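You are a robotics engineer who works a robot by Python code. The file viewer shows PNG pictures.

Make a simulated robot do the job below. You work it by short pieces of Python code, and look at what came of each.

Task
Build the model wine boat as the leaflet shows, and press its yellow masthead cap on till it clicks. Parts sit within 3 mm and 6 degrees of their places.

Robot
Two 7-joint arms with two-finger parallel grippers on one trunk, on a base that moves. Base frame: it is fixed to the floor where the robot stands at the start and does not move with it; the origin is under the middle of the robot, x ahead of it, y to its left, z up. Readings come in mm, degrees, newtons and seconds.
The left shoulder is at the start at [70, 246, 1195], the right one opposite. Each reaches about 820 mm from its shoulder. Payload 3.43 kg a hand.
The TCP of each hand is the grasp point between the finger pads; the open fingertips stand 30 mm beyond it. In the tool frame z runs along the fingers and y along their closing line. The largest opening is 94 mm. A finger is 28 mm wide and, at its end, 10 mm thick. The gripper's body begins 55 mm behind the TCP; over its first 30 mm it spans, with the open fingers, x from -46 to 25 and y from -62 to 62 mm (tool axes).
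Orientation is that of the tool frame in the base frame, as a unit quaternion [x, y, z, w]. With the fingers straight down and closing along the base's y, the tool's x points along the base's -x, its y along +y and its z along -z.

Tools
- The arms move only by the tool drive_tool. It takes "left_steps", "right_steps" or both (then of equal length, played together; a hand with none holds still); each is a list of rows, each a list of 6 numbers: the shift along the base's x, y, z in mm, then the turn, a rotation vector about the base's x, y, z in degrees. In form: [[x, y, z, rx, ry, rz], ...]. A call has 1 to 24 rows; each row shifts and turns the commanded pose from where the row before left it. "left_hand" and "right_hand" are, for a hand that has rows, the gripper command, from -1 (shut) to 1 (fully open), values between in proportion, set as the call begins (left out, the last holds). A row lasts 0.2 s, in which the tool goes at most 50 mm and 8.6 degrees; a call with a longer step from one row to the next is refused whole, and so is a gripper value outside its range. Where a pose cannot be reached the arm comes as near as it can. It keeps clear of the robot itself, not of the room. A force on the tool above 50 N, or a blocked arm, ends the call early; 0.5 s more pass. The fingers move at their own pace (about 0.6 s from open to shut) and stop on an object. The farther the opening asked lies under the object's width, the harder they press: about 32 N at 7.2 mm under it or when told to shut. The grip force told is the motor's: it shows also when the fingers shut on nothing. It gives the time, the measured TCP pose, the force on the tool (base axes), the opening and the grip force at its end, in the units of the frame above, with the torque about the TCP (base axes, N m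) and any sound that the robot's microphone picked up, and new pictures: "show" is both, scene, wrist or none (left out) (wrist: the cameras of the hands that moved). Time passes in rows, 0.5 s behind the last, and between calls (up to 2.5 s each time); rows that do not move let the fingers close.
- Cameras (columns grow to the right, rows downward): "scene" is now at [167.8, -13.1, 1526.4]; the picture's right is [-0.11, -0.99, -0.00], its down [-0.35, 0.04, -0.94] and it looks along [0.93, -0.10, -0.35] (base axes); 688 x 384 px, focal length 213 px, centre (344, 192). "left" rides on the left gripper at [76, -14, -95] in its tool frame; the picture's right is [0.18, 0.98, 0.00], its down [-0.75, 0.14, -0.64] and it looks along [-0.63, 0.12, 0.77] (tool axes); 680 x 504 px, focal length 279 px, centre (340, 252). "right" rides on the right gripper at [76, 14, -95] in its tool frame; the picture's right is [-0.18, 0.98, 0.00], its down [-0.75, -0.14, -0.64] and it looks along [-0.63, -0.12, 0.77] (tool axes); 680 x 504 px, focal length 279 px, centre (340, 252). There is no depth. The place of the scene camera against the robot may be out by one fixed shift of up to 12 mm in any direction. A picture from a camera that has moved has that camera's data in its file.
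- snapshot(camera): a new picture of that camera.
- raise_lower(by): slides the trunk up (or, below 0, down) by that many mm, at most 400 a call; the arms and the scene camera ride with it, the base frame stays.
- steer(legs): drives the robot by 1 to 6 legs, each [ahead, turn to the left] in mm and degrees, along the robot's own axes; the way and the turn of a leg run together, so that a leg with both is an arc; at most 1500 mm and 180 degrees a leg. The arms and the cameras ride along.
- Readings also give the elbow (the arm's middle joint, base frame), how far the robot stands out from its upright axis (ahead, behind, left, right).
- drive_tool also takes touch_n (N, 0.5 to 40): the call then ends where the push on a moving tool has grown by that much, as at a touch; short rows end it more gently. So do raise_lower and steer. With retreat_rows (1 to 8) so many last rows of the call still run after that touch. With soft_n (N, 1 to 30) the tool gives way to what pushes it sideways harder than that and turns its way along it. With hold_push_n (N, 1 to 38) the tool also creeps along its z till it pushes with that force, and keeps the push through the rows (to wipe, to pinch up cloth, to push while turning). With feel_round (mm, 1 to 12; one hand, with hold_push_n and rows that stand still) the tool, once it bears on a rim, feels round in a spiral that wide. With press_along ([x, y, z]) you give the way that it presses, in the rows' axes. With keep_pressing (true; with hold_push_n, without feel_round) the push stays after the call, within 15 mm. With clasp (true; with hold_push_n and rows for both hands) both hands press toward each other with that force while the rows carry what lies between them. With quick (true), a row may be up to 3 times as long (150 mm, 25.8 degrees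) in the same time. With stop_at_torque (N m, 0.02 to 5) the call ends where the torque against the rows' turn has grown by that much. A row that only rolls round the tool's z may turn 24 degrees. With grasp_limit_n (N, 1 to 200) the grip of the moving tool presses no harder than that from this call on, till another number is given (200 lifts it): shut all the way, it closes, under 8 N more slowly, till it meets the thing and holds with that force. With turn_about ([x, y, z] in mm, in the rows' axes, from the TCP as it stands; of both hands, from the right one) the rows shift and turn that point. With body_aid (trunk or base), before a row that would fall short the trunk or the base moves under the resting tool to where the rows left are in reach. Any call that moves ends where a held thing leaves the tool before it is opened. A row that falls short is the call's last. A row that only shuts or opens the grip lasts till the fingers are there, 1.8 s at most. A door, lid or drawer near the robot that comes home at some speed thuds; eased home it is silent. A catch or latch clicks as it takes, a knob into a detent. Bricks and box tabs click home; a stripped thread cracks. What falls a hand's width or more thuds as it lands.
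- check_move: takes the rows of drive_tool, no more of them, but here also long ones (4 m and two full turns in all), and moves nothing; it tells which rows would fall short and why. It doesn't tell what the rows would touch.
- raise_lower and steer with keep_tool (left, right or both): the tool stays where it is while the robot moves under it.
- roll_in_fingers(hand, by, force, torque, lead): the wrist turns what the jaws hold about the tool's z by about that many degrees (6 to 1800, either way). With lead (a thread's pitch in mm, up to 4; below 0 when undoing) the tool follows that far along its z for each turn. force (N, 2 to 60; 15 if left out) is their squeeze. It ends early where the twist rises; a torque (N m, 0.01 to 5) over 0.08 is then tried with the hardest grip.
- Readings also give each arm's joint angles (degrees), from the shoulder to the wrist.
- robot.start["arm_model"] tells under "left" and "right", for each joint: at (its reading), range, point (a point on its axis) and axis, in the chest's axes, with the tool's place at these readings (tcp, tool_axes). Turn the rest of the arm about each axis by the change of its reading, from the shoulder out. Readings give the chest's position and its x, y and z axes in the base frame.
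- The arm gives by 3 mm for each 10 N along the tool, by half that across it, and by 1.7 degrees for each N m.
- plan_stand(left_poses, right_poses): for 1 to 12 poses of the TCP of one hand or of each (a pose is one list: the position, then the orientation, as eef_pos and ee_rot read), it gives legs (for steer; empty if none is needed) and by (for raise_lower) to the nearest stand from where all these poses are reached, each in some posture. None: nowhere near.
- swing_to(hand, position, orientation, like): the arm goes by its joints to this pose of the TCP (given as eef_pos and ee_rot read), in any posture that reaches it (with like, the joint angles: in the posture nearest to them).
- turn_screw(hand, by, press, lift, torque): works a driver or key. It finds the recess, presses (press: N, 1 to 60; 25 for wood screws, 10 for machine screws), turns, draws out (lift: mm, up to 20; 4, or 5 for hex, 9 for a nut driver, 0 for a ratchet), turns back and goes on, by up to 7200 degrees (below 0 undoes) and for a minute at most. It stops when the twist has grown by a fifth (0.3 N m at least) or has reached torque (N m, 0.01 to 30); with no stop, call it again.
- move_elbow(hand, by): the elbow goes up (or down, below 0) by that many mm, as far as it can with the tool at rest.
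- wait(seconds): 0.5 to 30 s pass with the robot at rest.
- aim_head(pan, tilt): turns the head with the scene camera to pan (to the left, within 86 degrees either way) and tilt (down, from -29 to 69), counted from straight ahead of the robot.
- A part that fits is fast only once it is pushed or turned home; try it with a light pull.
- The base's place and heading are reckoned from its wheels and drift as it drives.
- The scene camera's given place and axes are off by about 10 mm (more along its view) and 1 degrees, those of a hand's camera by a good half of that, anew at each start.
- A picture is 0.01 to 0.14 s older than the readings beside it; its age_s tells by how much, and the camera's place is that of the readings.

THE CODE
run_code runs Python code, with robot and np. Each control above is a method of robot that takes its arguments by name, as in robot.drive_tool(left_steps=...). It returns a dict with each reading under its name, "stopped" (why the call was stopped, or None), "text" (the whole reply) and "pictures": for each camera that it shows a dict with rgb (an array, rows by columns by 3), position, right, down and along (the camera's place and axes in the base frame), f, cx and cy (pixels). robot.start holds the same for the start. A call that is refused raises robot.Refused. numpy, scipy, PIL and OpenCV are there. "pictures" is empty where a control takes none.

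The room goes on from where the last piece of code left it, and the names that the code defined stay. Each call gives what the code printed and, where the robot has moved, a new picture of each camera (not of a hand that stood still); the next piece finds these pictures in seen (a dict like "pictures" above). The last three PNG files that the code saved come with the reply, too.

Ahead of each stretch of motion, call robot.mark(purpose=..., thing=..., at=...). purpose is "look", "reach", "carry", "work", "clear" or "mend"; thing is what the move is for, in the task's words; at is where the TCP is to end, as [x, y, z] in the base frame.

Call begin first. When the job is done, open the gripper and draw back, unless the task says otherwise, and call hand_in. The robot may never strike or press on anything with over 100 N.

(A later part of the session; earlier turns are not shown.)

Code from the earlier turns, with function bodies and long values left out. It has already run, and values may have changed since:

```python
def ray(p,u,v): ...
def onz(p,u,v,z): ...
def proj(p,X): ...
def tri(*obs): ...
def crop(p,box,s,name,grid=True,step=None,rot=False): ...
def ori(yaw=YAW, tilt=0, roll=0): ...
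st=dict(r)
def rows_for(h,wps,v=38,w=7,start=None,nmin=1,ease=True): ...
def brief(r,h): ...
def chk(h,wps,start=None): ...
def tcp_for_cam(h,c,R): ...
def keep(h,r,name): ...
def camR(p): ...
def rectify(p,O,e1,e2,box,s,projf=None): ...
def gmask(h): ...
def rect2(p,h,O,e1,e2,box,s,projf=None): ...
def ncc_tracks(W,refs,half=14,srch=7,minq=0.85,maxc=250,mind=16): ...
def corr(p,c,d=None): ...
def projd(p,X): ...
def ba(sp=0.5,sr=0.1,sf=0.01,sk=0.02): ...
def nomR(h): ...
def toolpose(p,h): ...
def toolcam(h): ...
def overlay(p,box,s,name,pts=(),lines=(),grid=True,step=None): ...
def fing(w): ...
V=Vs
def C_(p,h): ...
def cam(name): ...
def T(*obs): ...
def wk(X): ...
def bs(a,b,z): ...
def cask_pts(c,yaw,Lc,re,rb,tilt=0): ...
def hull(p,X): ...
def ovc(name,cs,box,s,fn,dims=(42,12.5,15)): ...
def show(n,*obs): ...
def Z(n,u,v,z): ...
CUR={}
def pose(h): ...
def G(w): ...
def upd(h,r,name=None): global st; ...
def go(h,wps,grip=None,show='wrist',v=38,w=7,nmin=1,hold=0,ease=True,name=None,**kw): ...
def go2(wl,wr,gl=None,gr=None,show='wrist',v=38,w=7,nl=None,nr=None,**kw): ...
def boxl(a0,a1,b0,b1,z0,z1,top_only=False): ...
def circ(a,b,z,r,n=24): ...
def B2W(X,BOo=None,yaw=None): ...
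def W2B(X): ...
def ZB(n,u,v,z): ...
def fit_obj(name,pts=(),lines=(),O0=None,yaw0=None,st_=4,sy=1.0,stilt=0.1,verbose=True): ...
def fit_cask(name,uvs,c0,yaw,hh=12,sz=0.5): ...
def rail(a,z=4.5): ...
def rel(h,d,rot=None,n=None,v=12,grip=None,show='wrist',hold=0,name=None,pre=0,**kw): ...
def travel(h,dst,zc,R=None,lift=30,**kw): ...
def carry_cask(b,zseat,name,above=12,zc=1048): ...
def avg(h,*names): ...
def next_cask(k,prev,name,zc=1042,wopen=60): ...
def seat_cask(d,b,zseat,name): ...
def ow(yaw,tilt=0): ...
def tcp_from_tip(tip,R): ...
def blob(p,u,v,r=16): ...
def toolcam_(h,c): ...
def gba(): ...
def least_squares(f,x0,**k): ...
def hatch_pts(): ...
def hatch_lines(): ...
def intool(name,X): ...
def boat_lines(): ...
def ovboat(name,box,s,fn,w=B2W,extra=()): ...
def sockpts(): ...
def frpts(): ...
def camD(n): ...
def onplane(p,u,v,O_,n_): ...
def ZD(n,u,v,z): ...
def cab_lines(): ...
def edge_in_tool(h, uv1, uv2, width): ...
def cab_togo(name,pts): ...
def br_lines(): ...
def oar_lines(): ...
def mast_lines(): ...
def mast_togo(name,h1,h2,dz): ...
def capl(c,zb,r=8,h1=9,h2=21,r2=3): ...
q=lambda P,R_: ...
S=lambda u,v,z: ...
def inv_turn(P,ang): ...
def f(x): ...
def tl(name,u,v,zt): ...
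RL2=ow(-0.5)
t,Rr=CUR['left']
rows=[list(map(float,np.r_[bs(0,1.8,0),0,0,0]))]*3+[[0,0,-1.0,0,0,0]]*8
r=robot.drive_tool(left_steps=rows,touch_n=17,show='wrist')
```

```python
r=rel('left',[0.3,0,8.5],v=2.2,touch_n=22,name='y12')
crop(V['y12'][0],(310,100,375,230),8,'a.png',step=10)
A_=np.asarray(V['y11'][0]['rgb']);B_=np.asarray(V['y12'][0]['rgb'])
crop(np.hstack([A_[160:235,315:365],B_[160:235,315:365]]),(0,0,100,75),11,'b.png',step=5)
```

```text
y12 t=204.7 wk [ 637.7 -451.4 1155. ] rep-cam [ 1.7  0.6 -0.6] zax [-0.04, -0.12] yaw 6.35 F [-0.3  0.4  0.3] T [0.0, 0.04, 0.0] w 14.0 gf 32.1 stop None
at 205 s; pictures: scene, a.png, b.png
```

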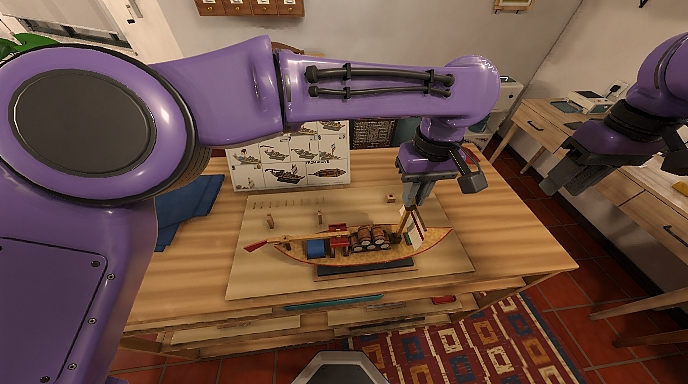

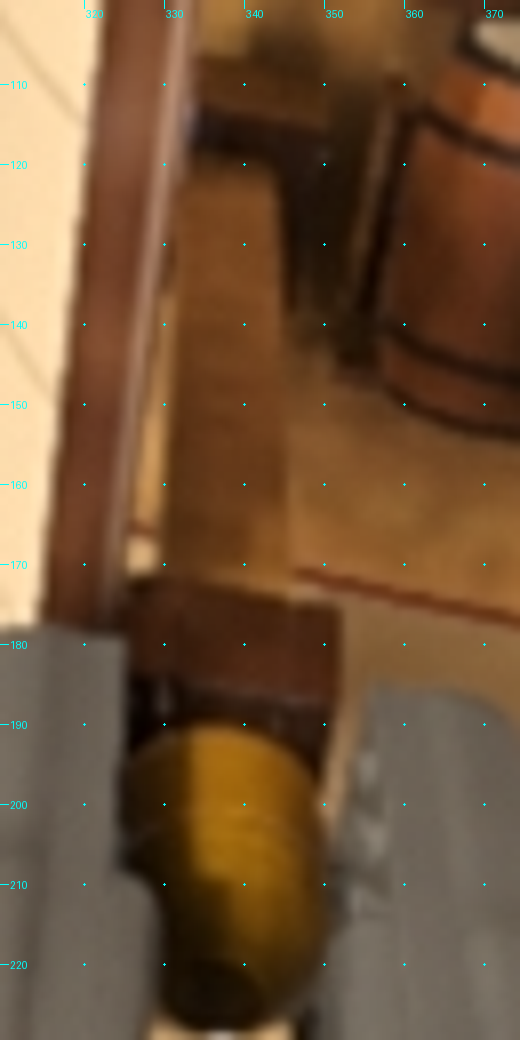

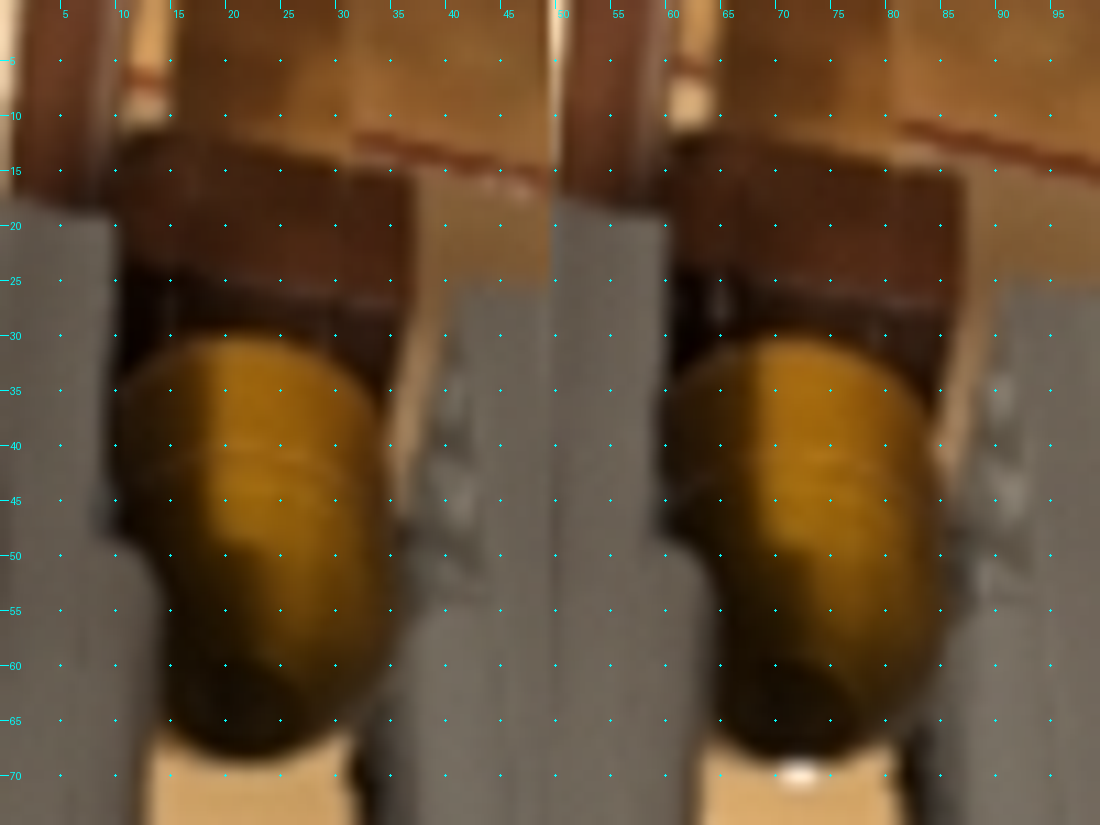

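```python
print('mast at socket',Z('y12',333,119.8,983),Z('y12',344.3,121.7,983),' socket near edge',Z('y12',334,113.5,983),Z('y12',350,116.5,983))
t,Rr=CUR['left'];print('cap',wk(t+Rr.apply([-0.4,-0.1,32.5])))
zt=t[2]-1118.5
print('sleeve near edge',wk(t+Rr.apply(tl('y12',323.5,182.3,38.5))),wk(t+Rr.apply(tl('y12',352,187.5,38.5))))
crop(V['y12'][0],(322,100,372,160),16,'a.png',step=5)
```

```text
mast at socket [ 633.7 -455.7  983. ] [ 633.6 -445.3  983. ]  socket near edge [ 628.3 -455.6  983. ] [ 628.5 -440.9  983. ]
cap [ 638.1 -451.5 1122.5]
sleeve near edge [ 629.7 -459.6 1116.5] [ 630.3 -444.  1116.5]
at 205 s; pictures: a.png
```

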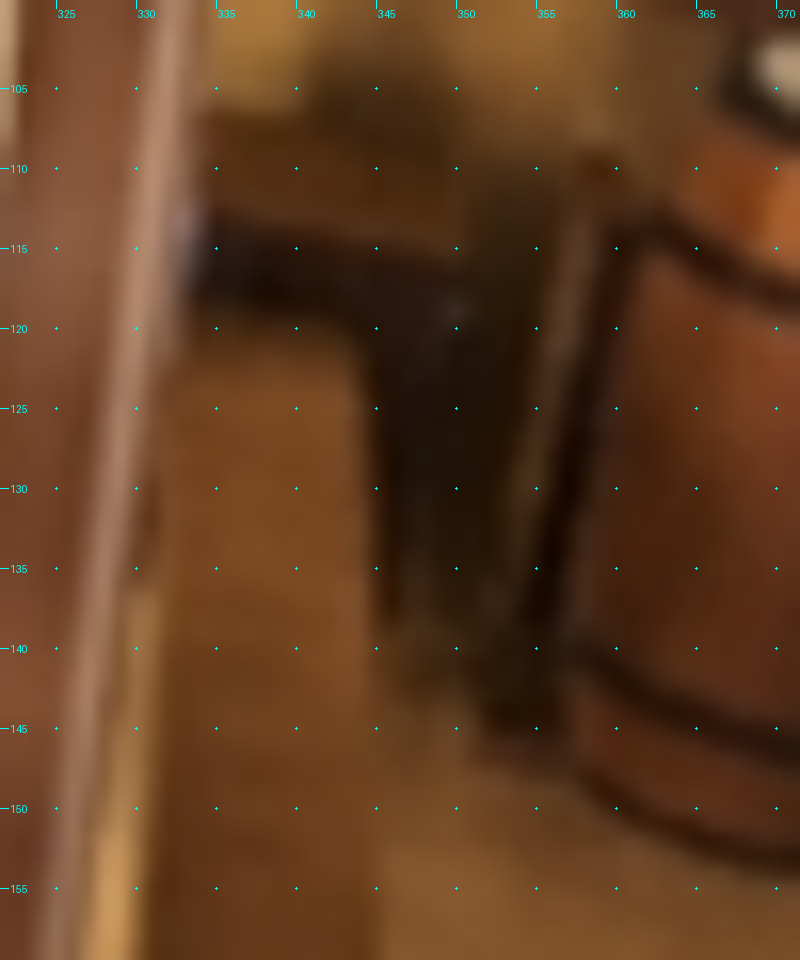

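```python
r=rel('left',[[0,-0.7,-0.3],[0,0,-4.2]],v=1.05,touch_n=2.5,name='y13')
A_=np.asarray(V['y12'][0]['rgb']);B_=np.asarray(V['y13'][0]['rgb'])
crop(np.hstack([A_[100:200,315:365],B_[100:200,315:365]]),(0,0,100,100),10,'b.png',step=5)
```

```text
y13 t=206.2 wk [ 637.2 -451.6 1152.8] rep-cam [-0.7 -1.5  0.3] zax [0.09, -0.05] yaw 6.46 F [-0.  -0.2  1.9] T [0.05, -0.03, -0.01] w 14.0 gf 32.2 stop stopped in row 5 (left hand): the force on the tool changed by as much as was asked; the commanded pose now lies on the row's line, as far along as the tool got
    stopped in row 5 (left hand): the force on the tool changed by as much as was asked; the commanded pose now lies on the row's line, as far along as the tool got
at 206 s; pictures: scene, b.png
```

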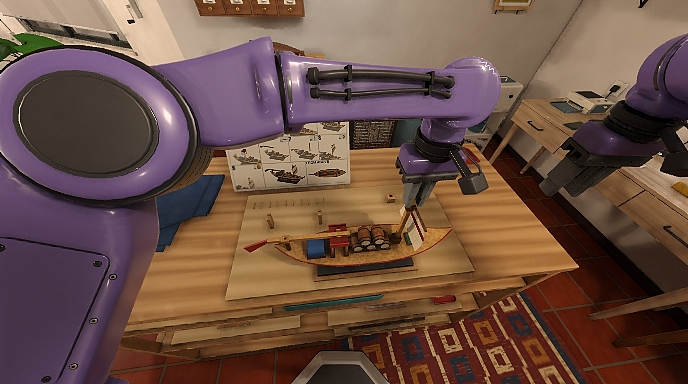

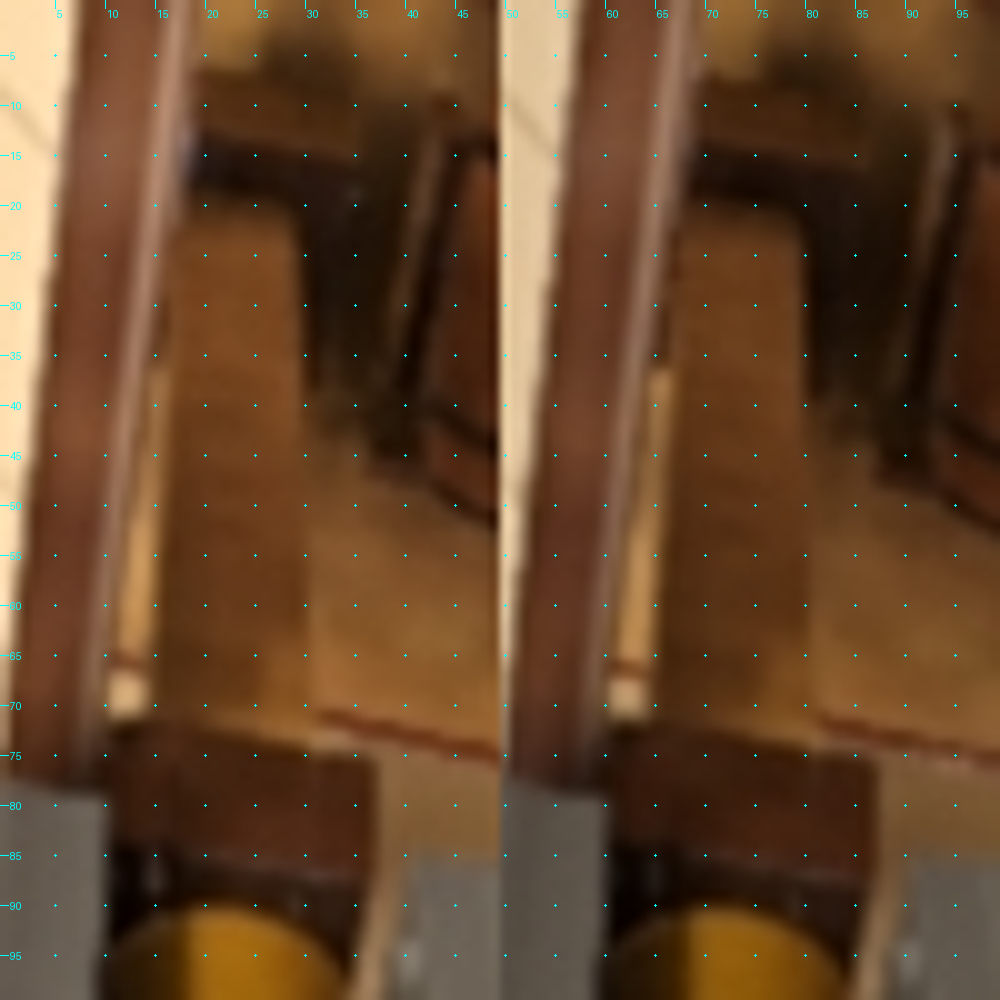

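```python
robot.mark(purpose='clear',thing='yellow masthead cap',at=bs(637,-451,1200).tolist())
r=rel('left',[[0,0,1],[0,0,46]],v=16,grip=G(50),pre=3,name='y14')
crop(V['y14'][0],(290,40,390,230),5.5,'a.png',step=10)
```

```text
y14 t=208.4 wk [ 639.  -450.9 1199.5] rep-cam [ 0.5 -0.4 -0.4] zax [0.08, -0.14] yaw 6.34 F [-0.4 -0.5 -0.4] T [0.01, 0.04, -0.04] w 49.8 gf 0.0 stop None
at 208 s; pictures: scene, left, a.png
```

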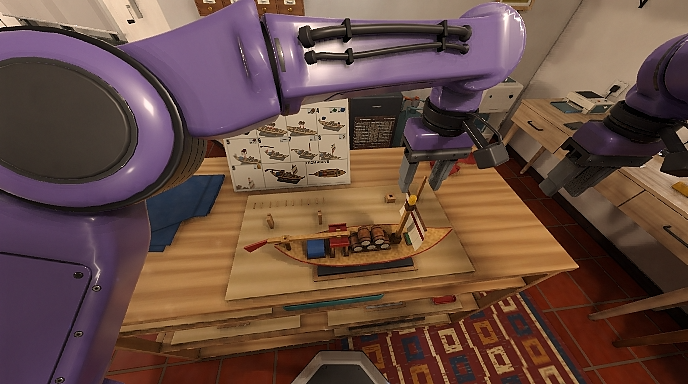

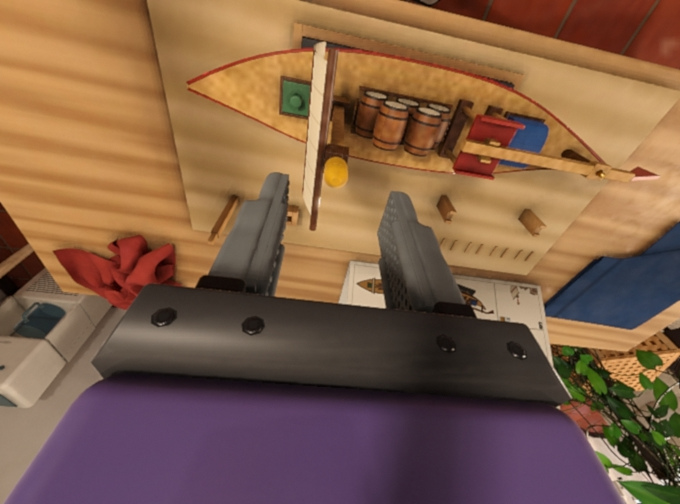

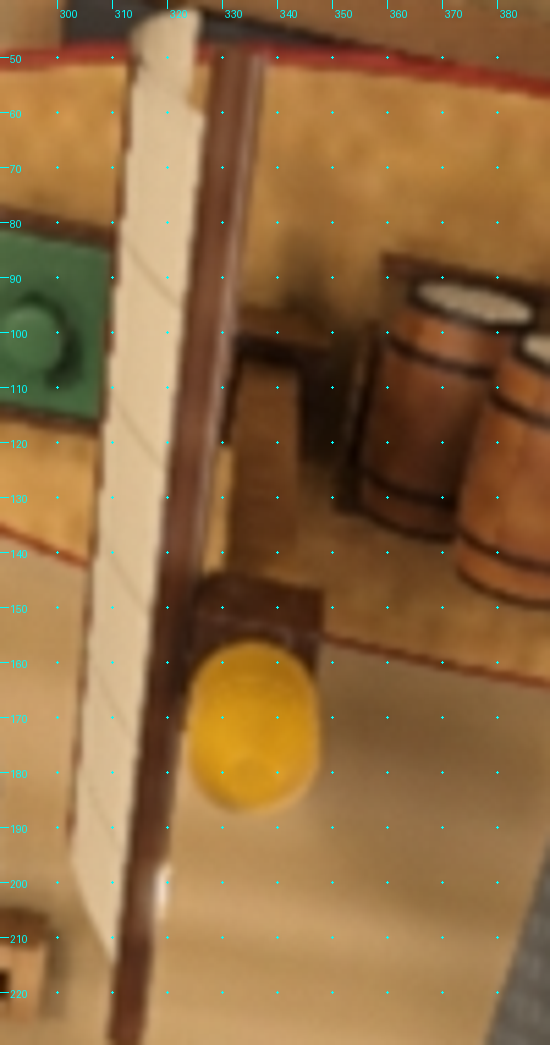

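```python
print('cap top',Z('y14',334.8,182.3,1138.5),'sleeve near',Z('y14',324.5,151.5,1116),Z('y14',347.3,156,1116),'mast at socket',Z('y14',333.7,105,983),Z('y14',344,107,983))
crop(V['y14'][0],(170,20,680,250),2.6,'a.png',grid=False,rot=True)
sc=robot.snapshot(camera='scene')['pictures']['scene']
crop(sc,(220,95,480,305),5,'b.png',grid=False)
print([k for k in V if k.startswith('L')])
crop(V['LB'][0],(0,0,680,504),2,'c.png',grid=False)
```

```text
cap top [ 641.2 -451.7 1138.5] sleeve near [ 631.7 -460.2 1116. ] [ 632.2 -444.9 1116. ] mast at socket [ 633.2 -455.5  983. ] [ 633.3 -444.8  983. ]
['L1', 'LA', 'LB', 'LC', 'Lp']
at 208 s; pictures: a.png, b.png, c.png
```

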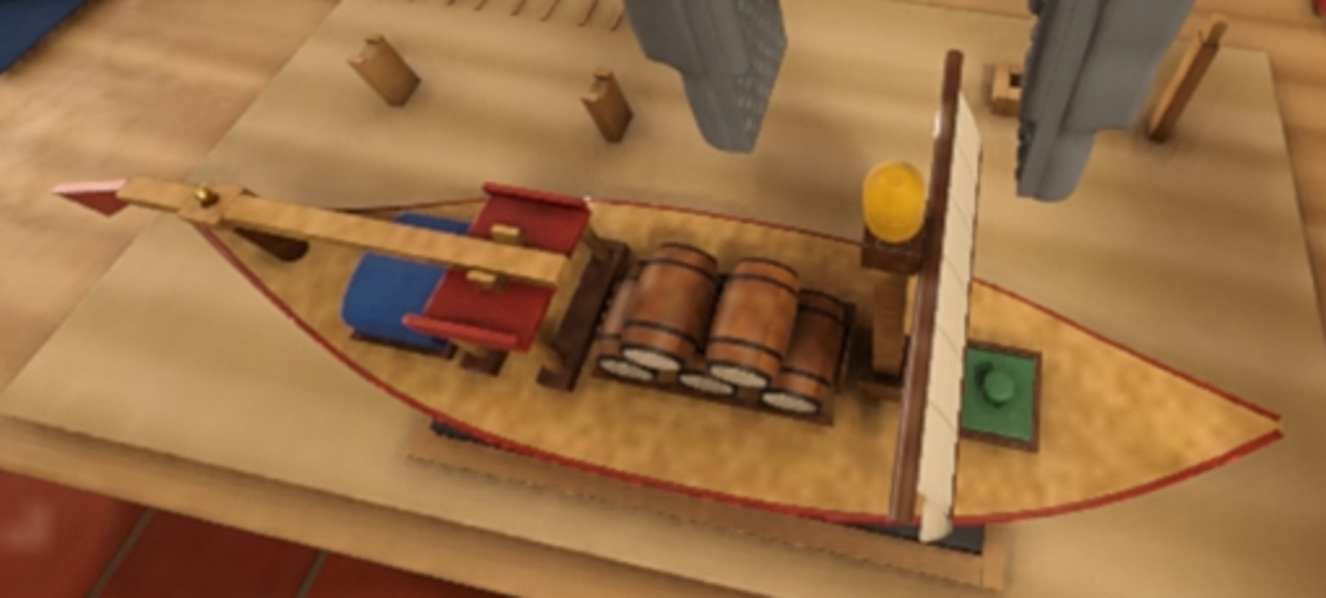

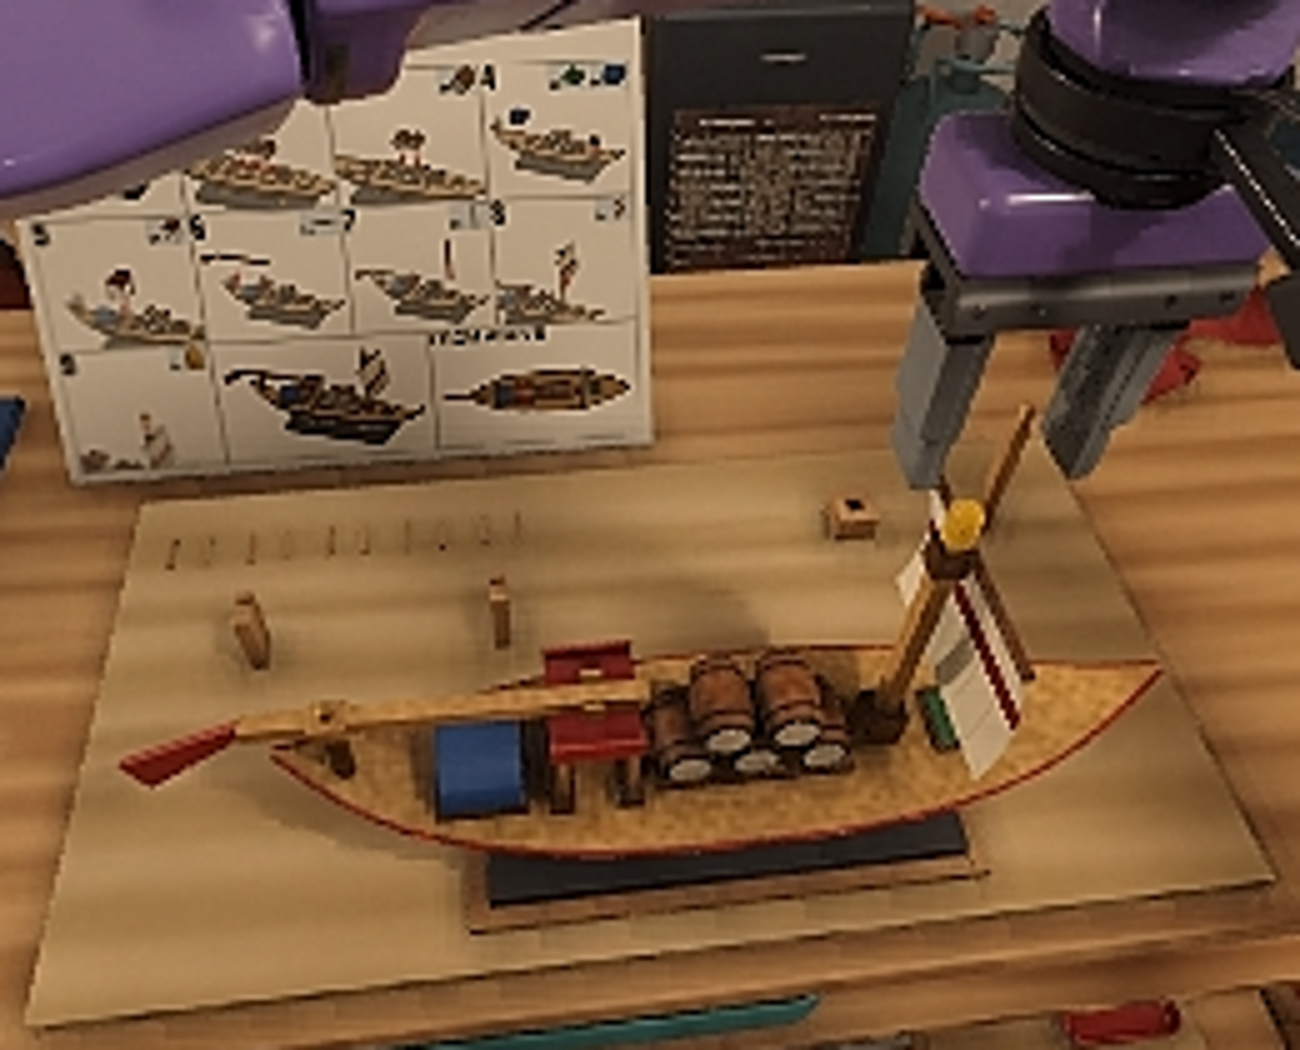

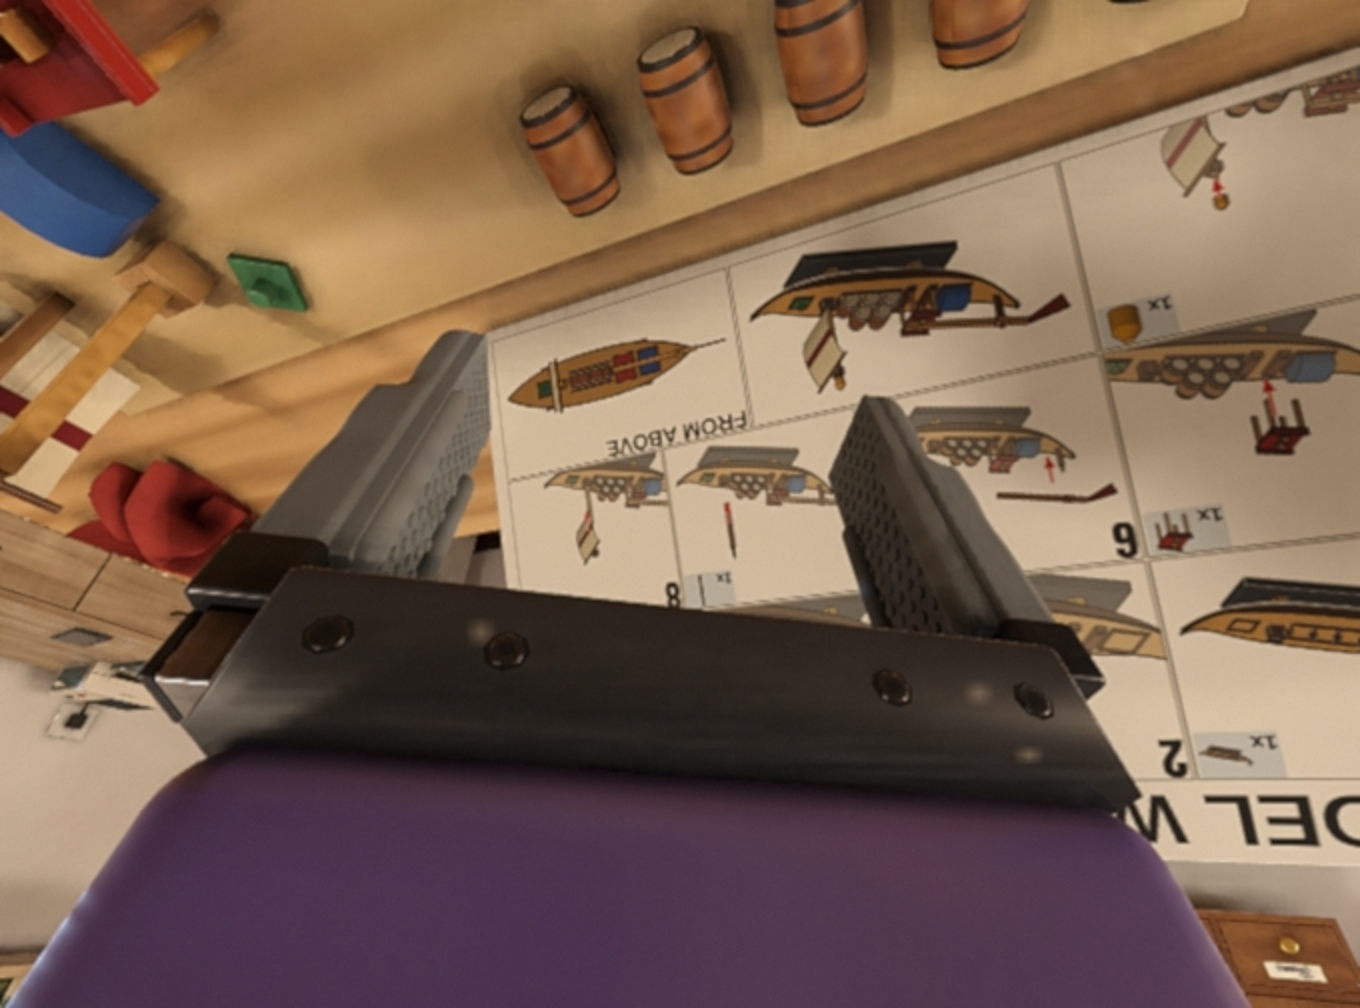

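```python
tgt=bs(680,-170,1200)
robot.mark(purpose='clear',thing='model wine boat',at=tgt.tolist())
wps=[(bs(645,-400,1206),RL2),(tgt,RL2)]
chk('left',wps)
r=go('left',wps,name='end')
sc=robot.snapshot(camera='scene')['pictures']['scene']
crop(sc,(220,150,480,305),5,'b.png',grid=False)
crop(V['end'][0],(0,0,560,260),2.4,'a.png',grid=False,rot=True)
```

```text
every row is in reach
end t=211.2 wk [ 678.1 -171.1 1200.1] rep-cam [ 1.3 -0.1  0.4] zax [-0.13, 0.01] yaw 6.44 F [-0.2  0.6  0. ] T [-0.05, -0.01, -0.01] w 49.8 gf 0.1 stop None
at 211 s; pictures: scene, left, b.png, a.png
```

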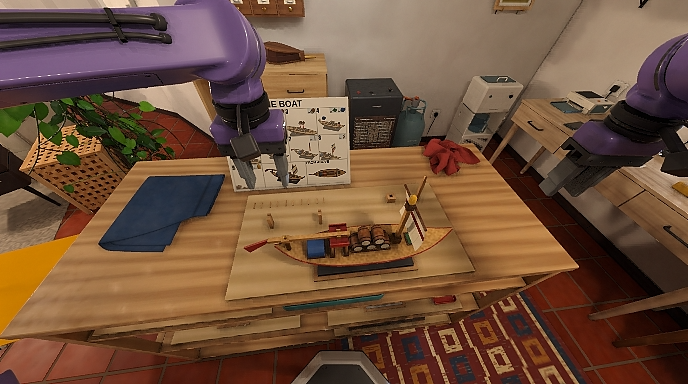

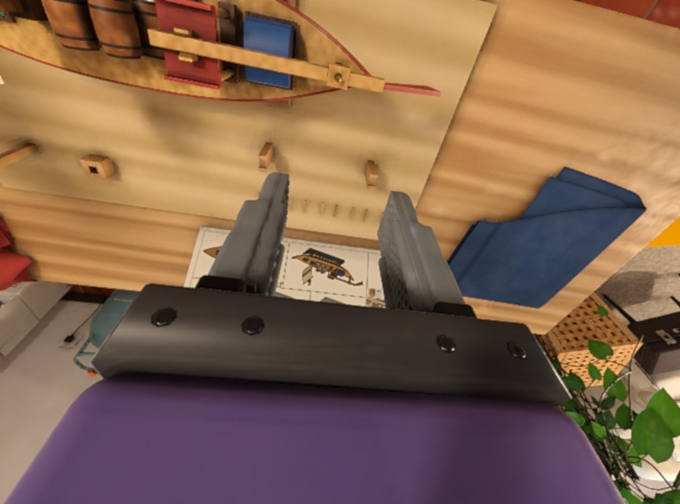

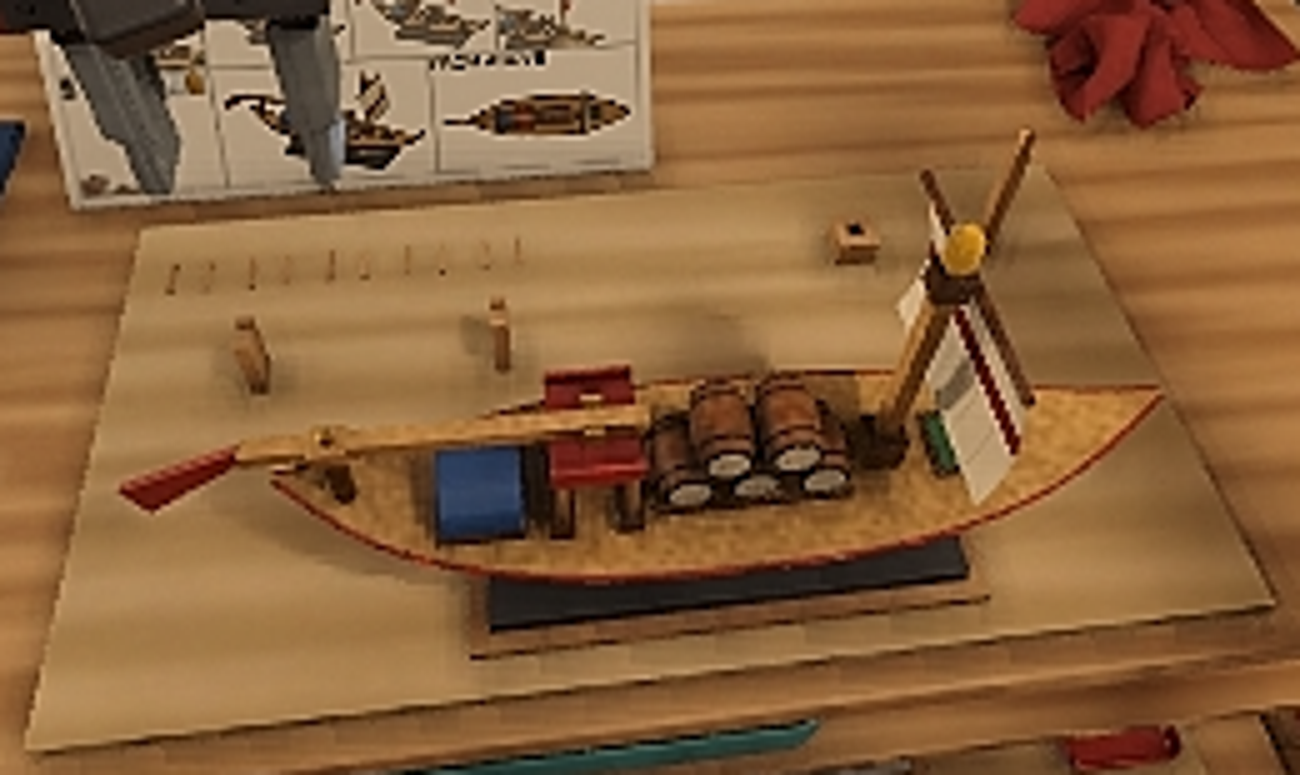

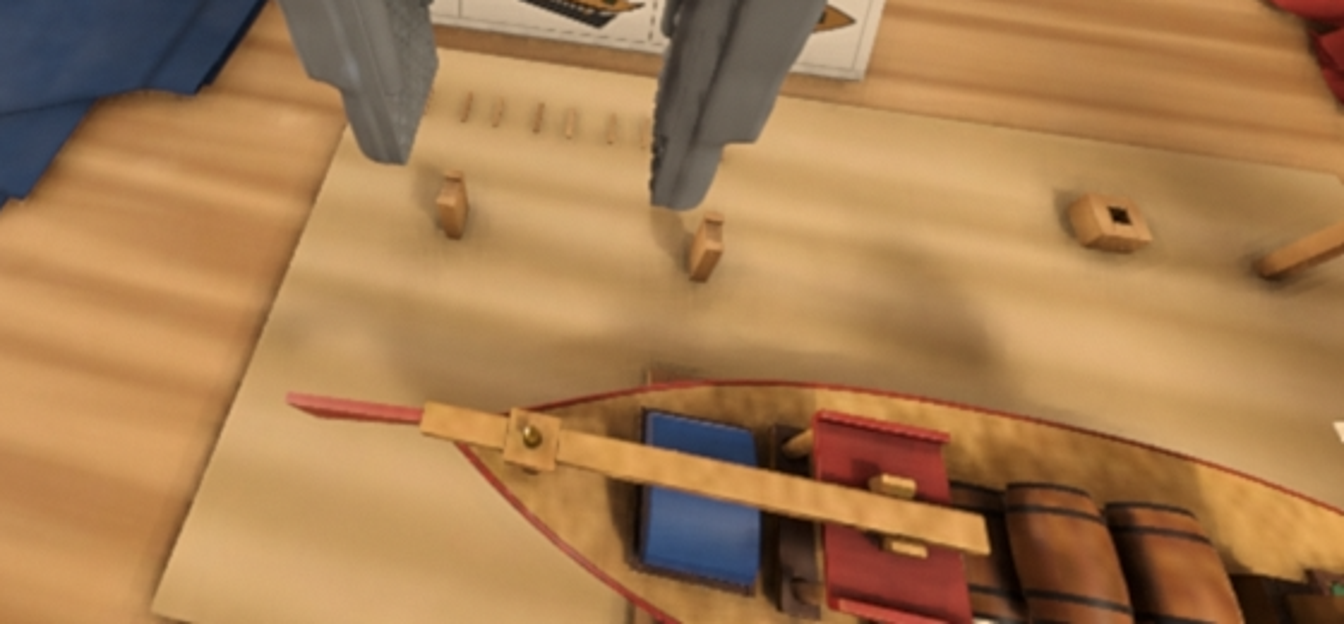

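Request:
hand_in()

```text
Handed in.
```

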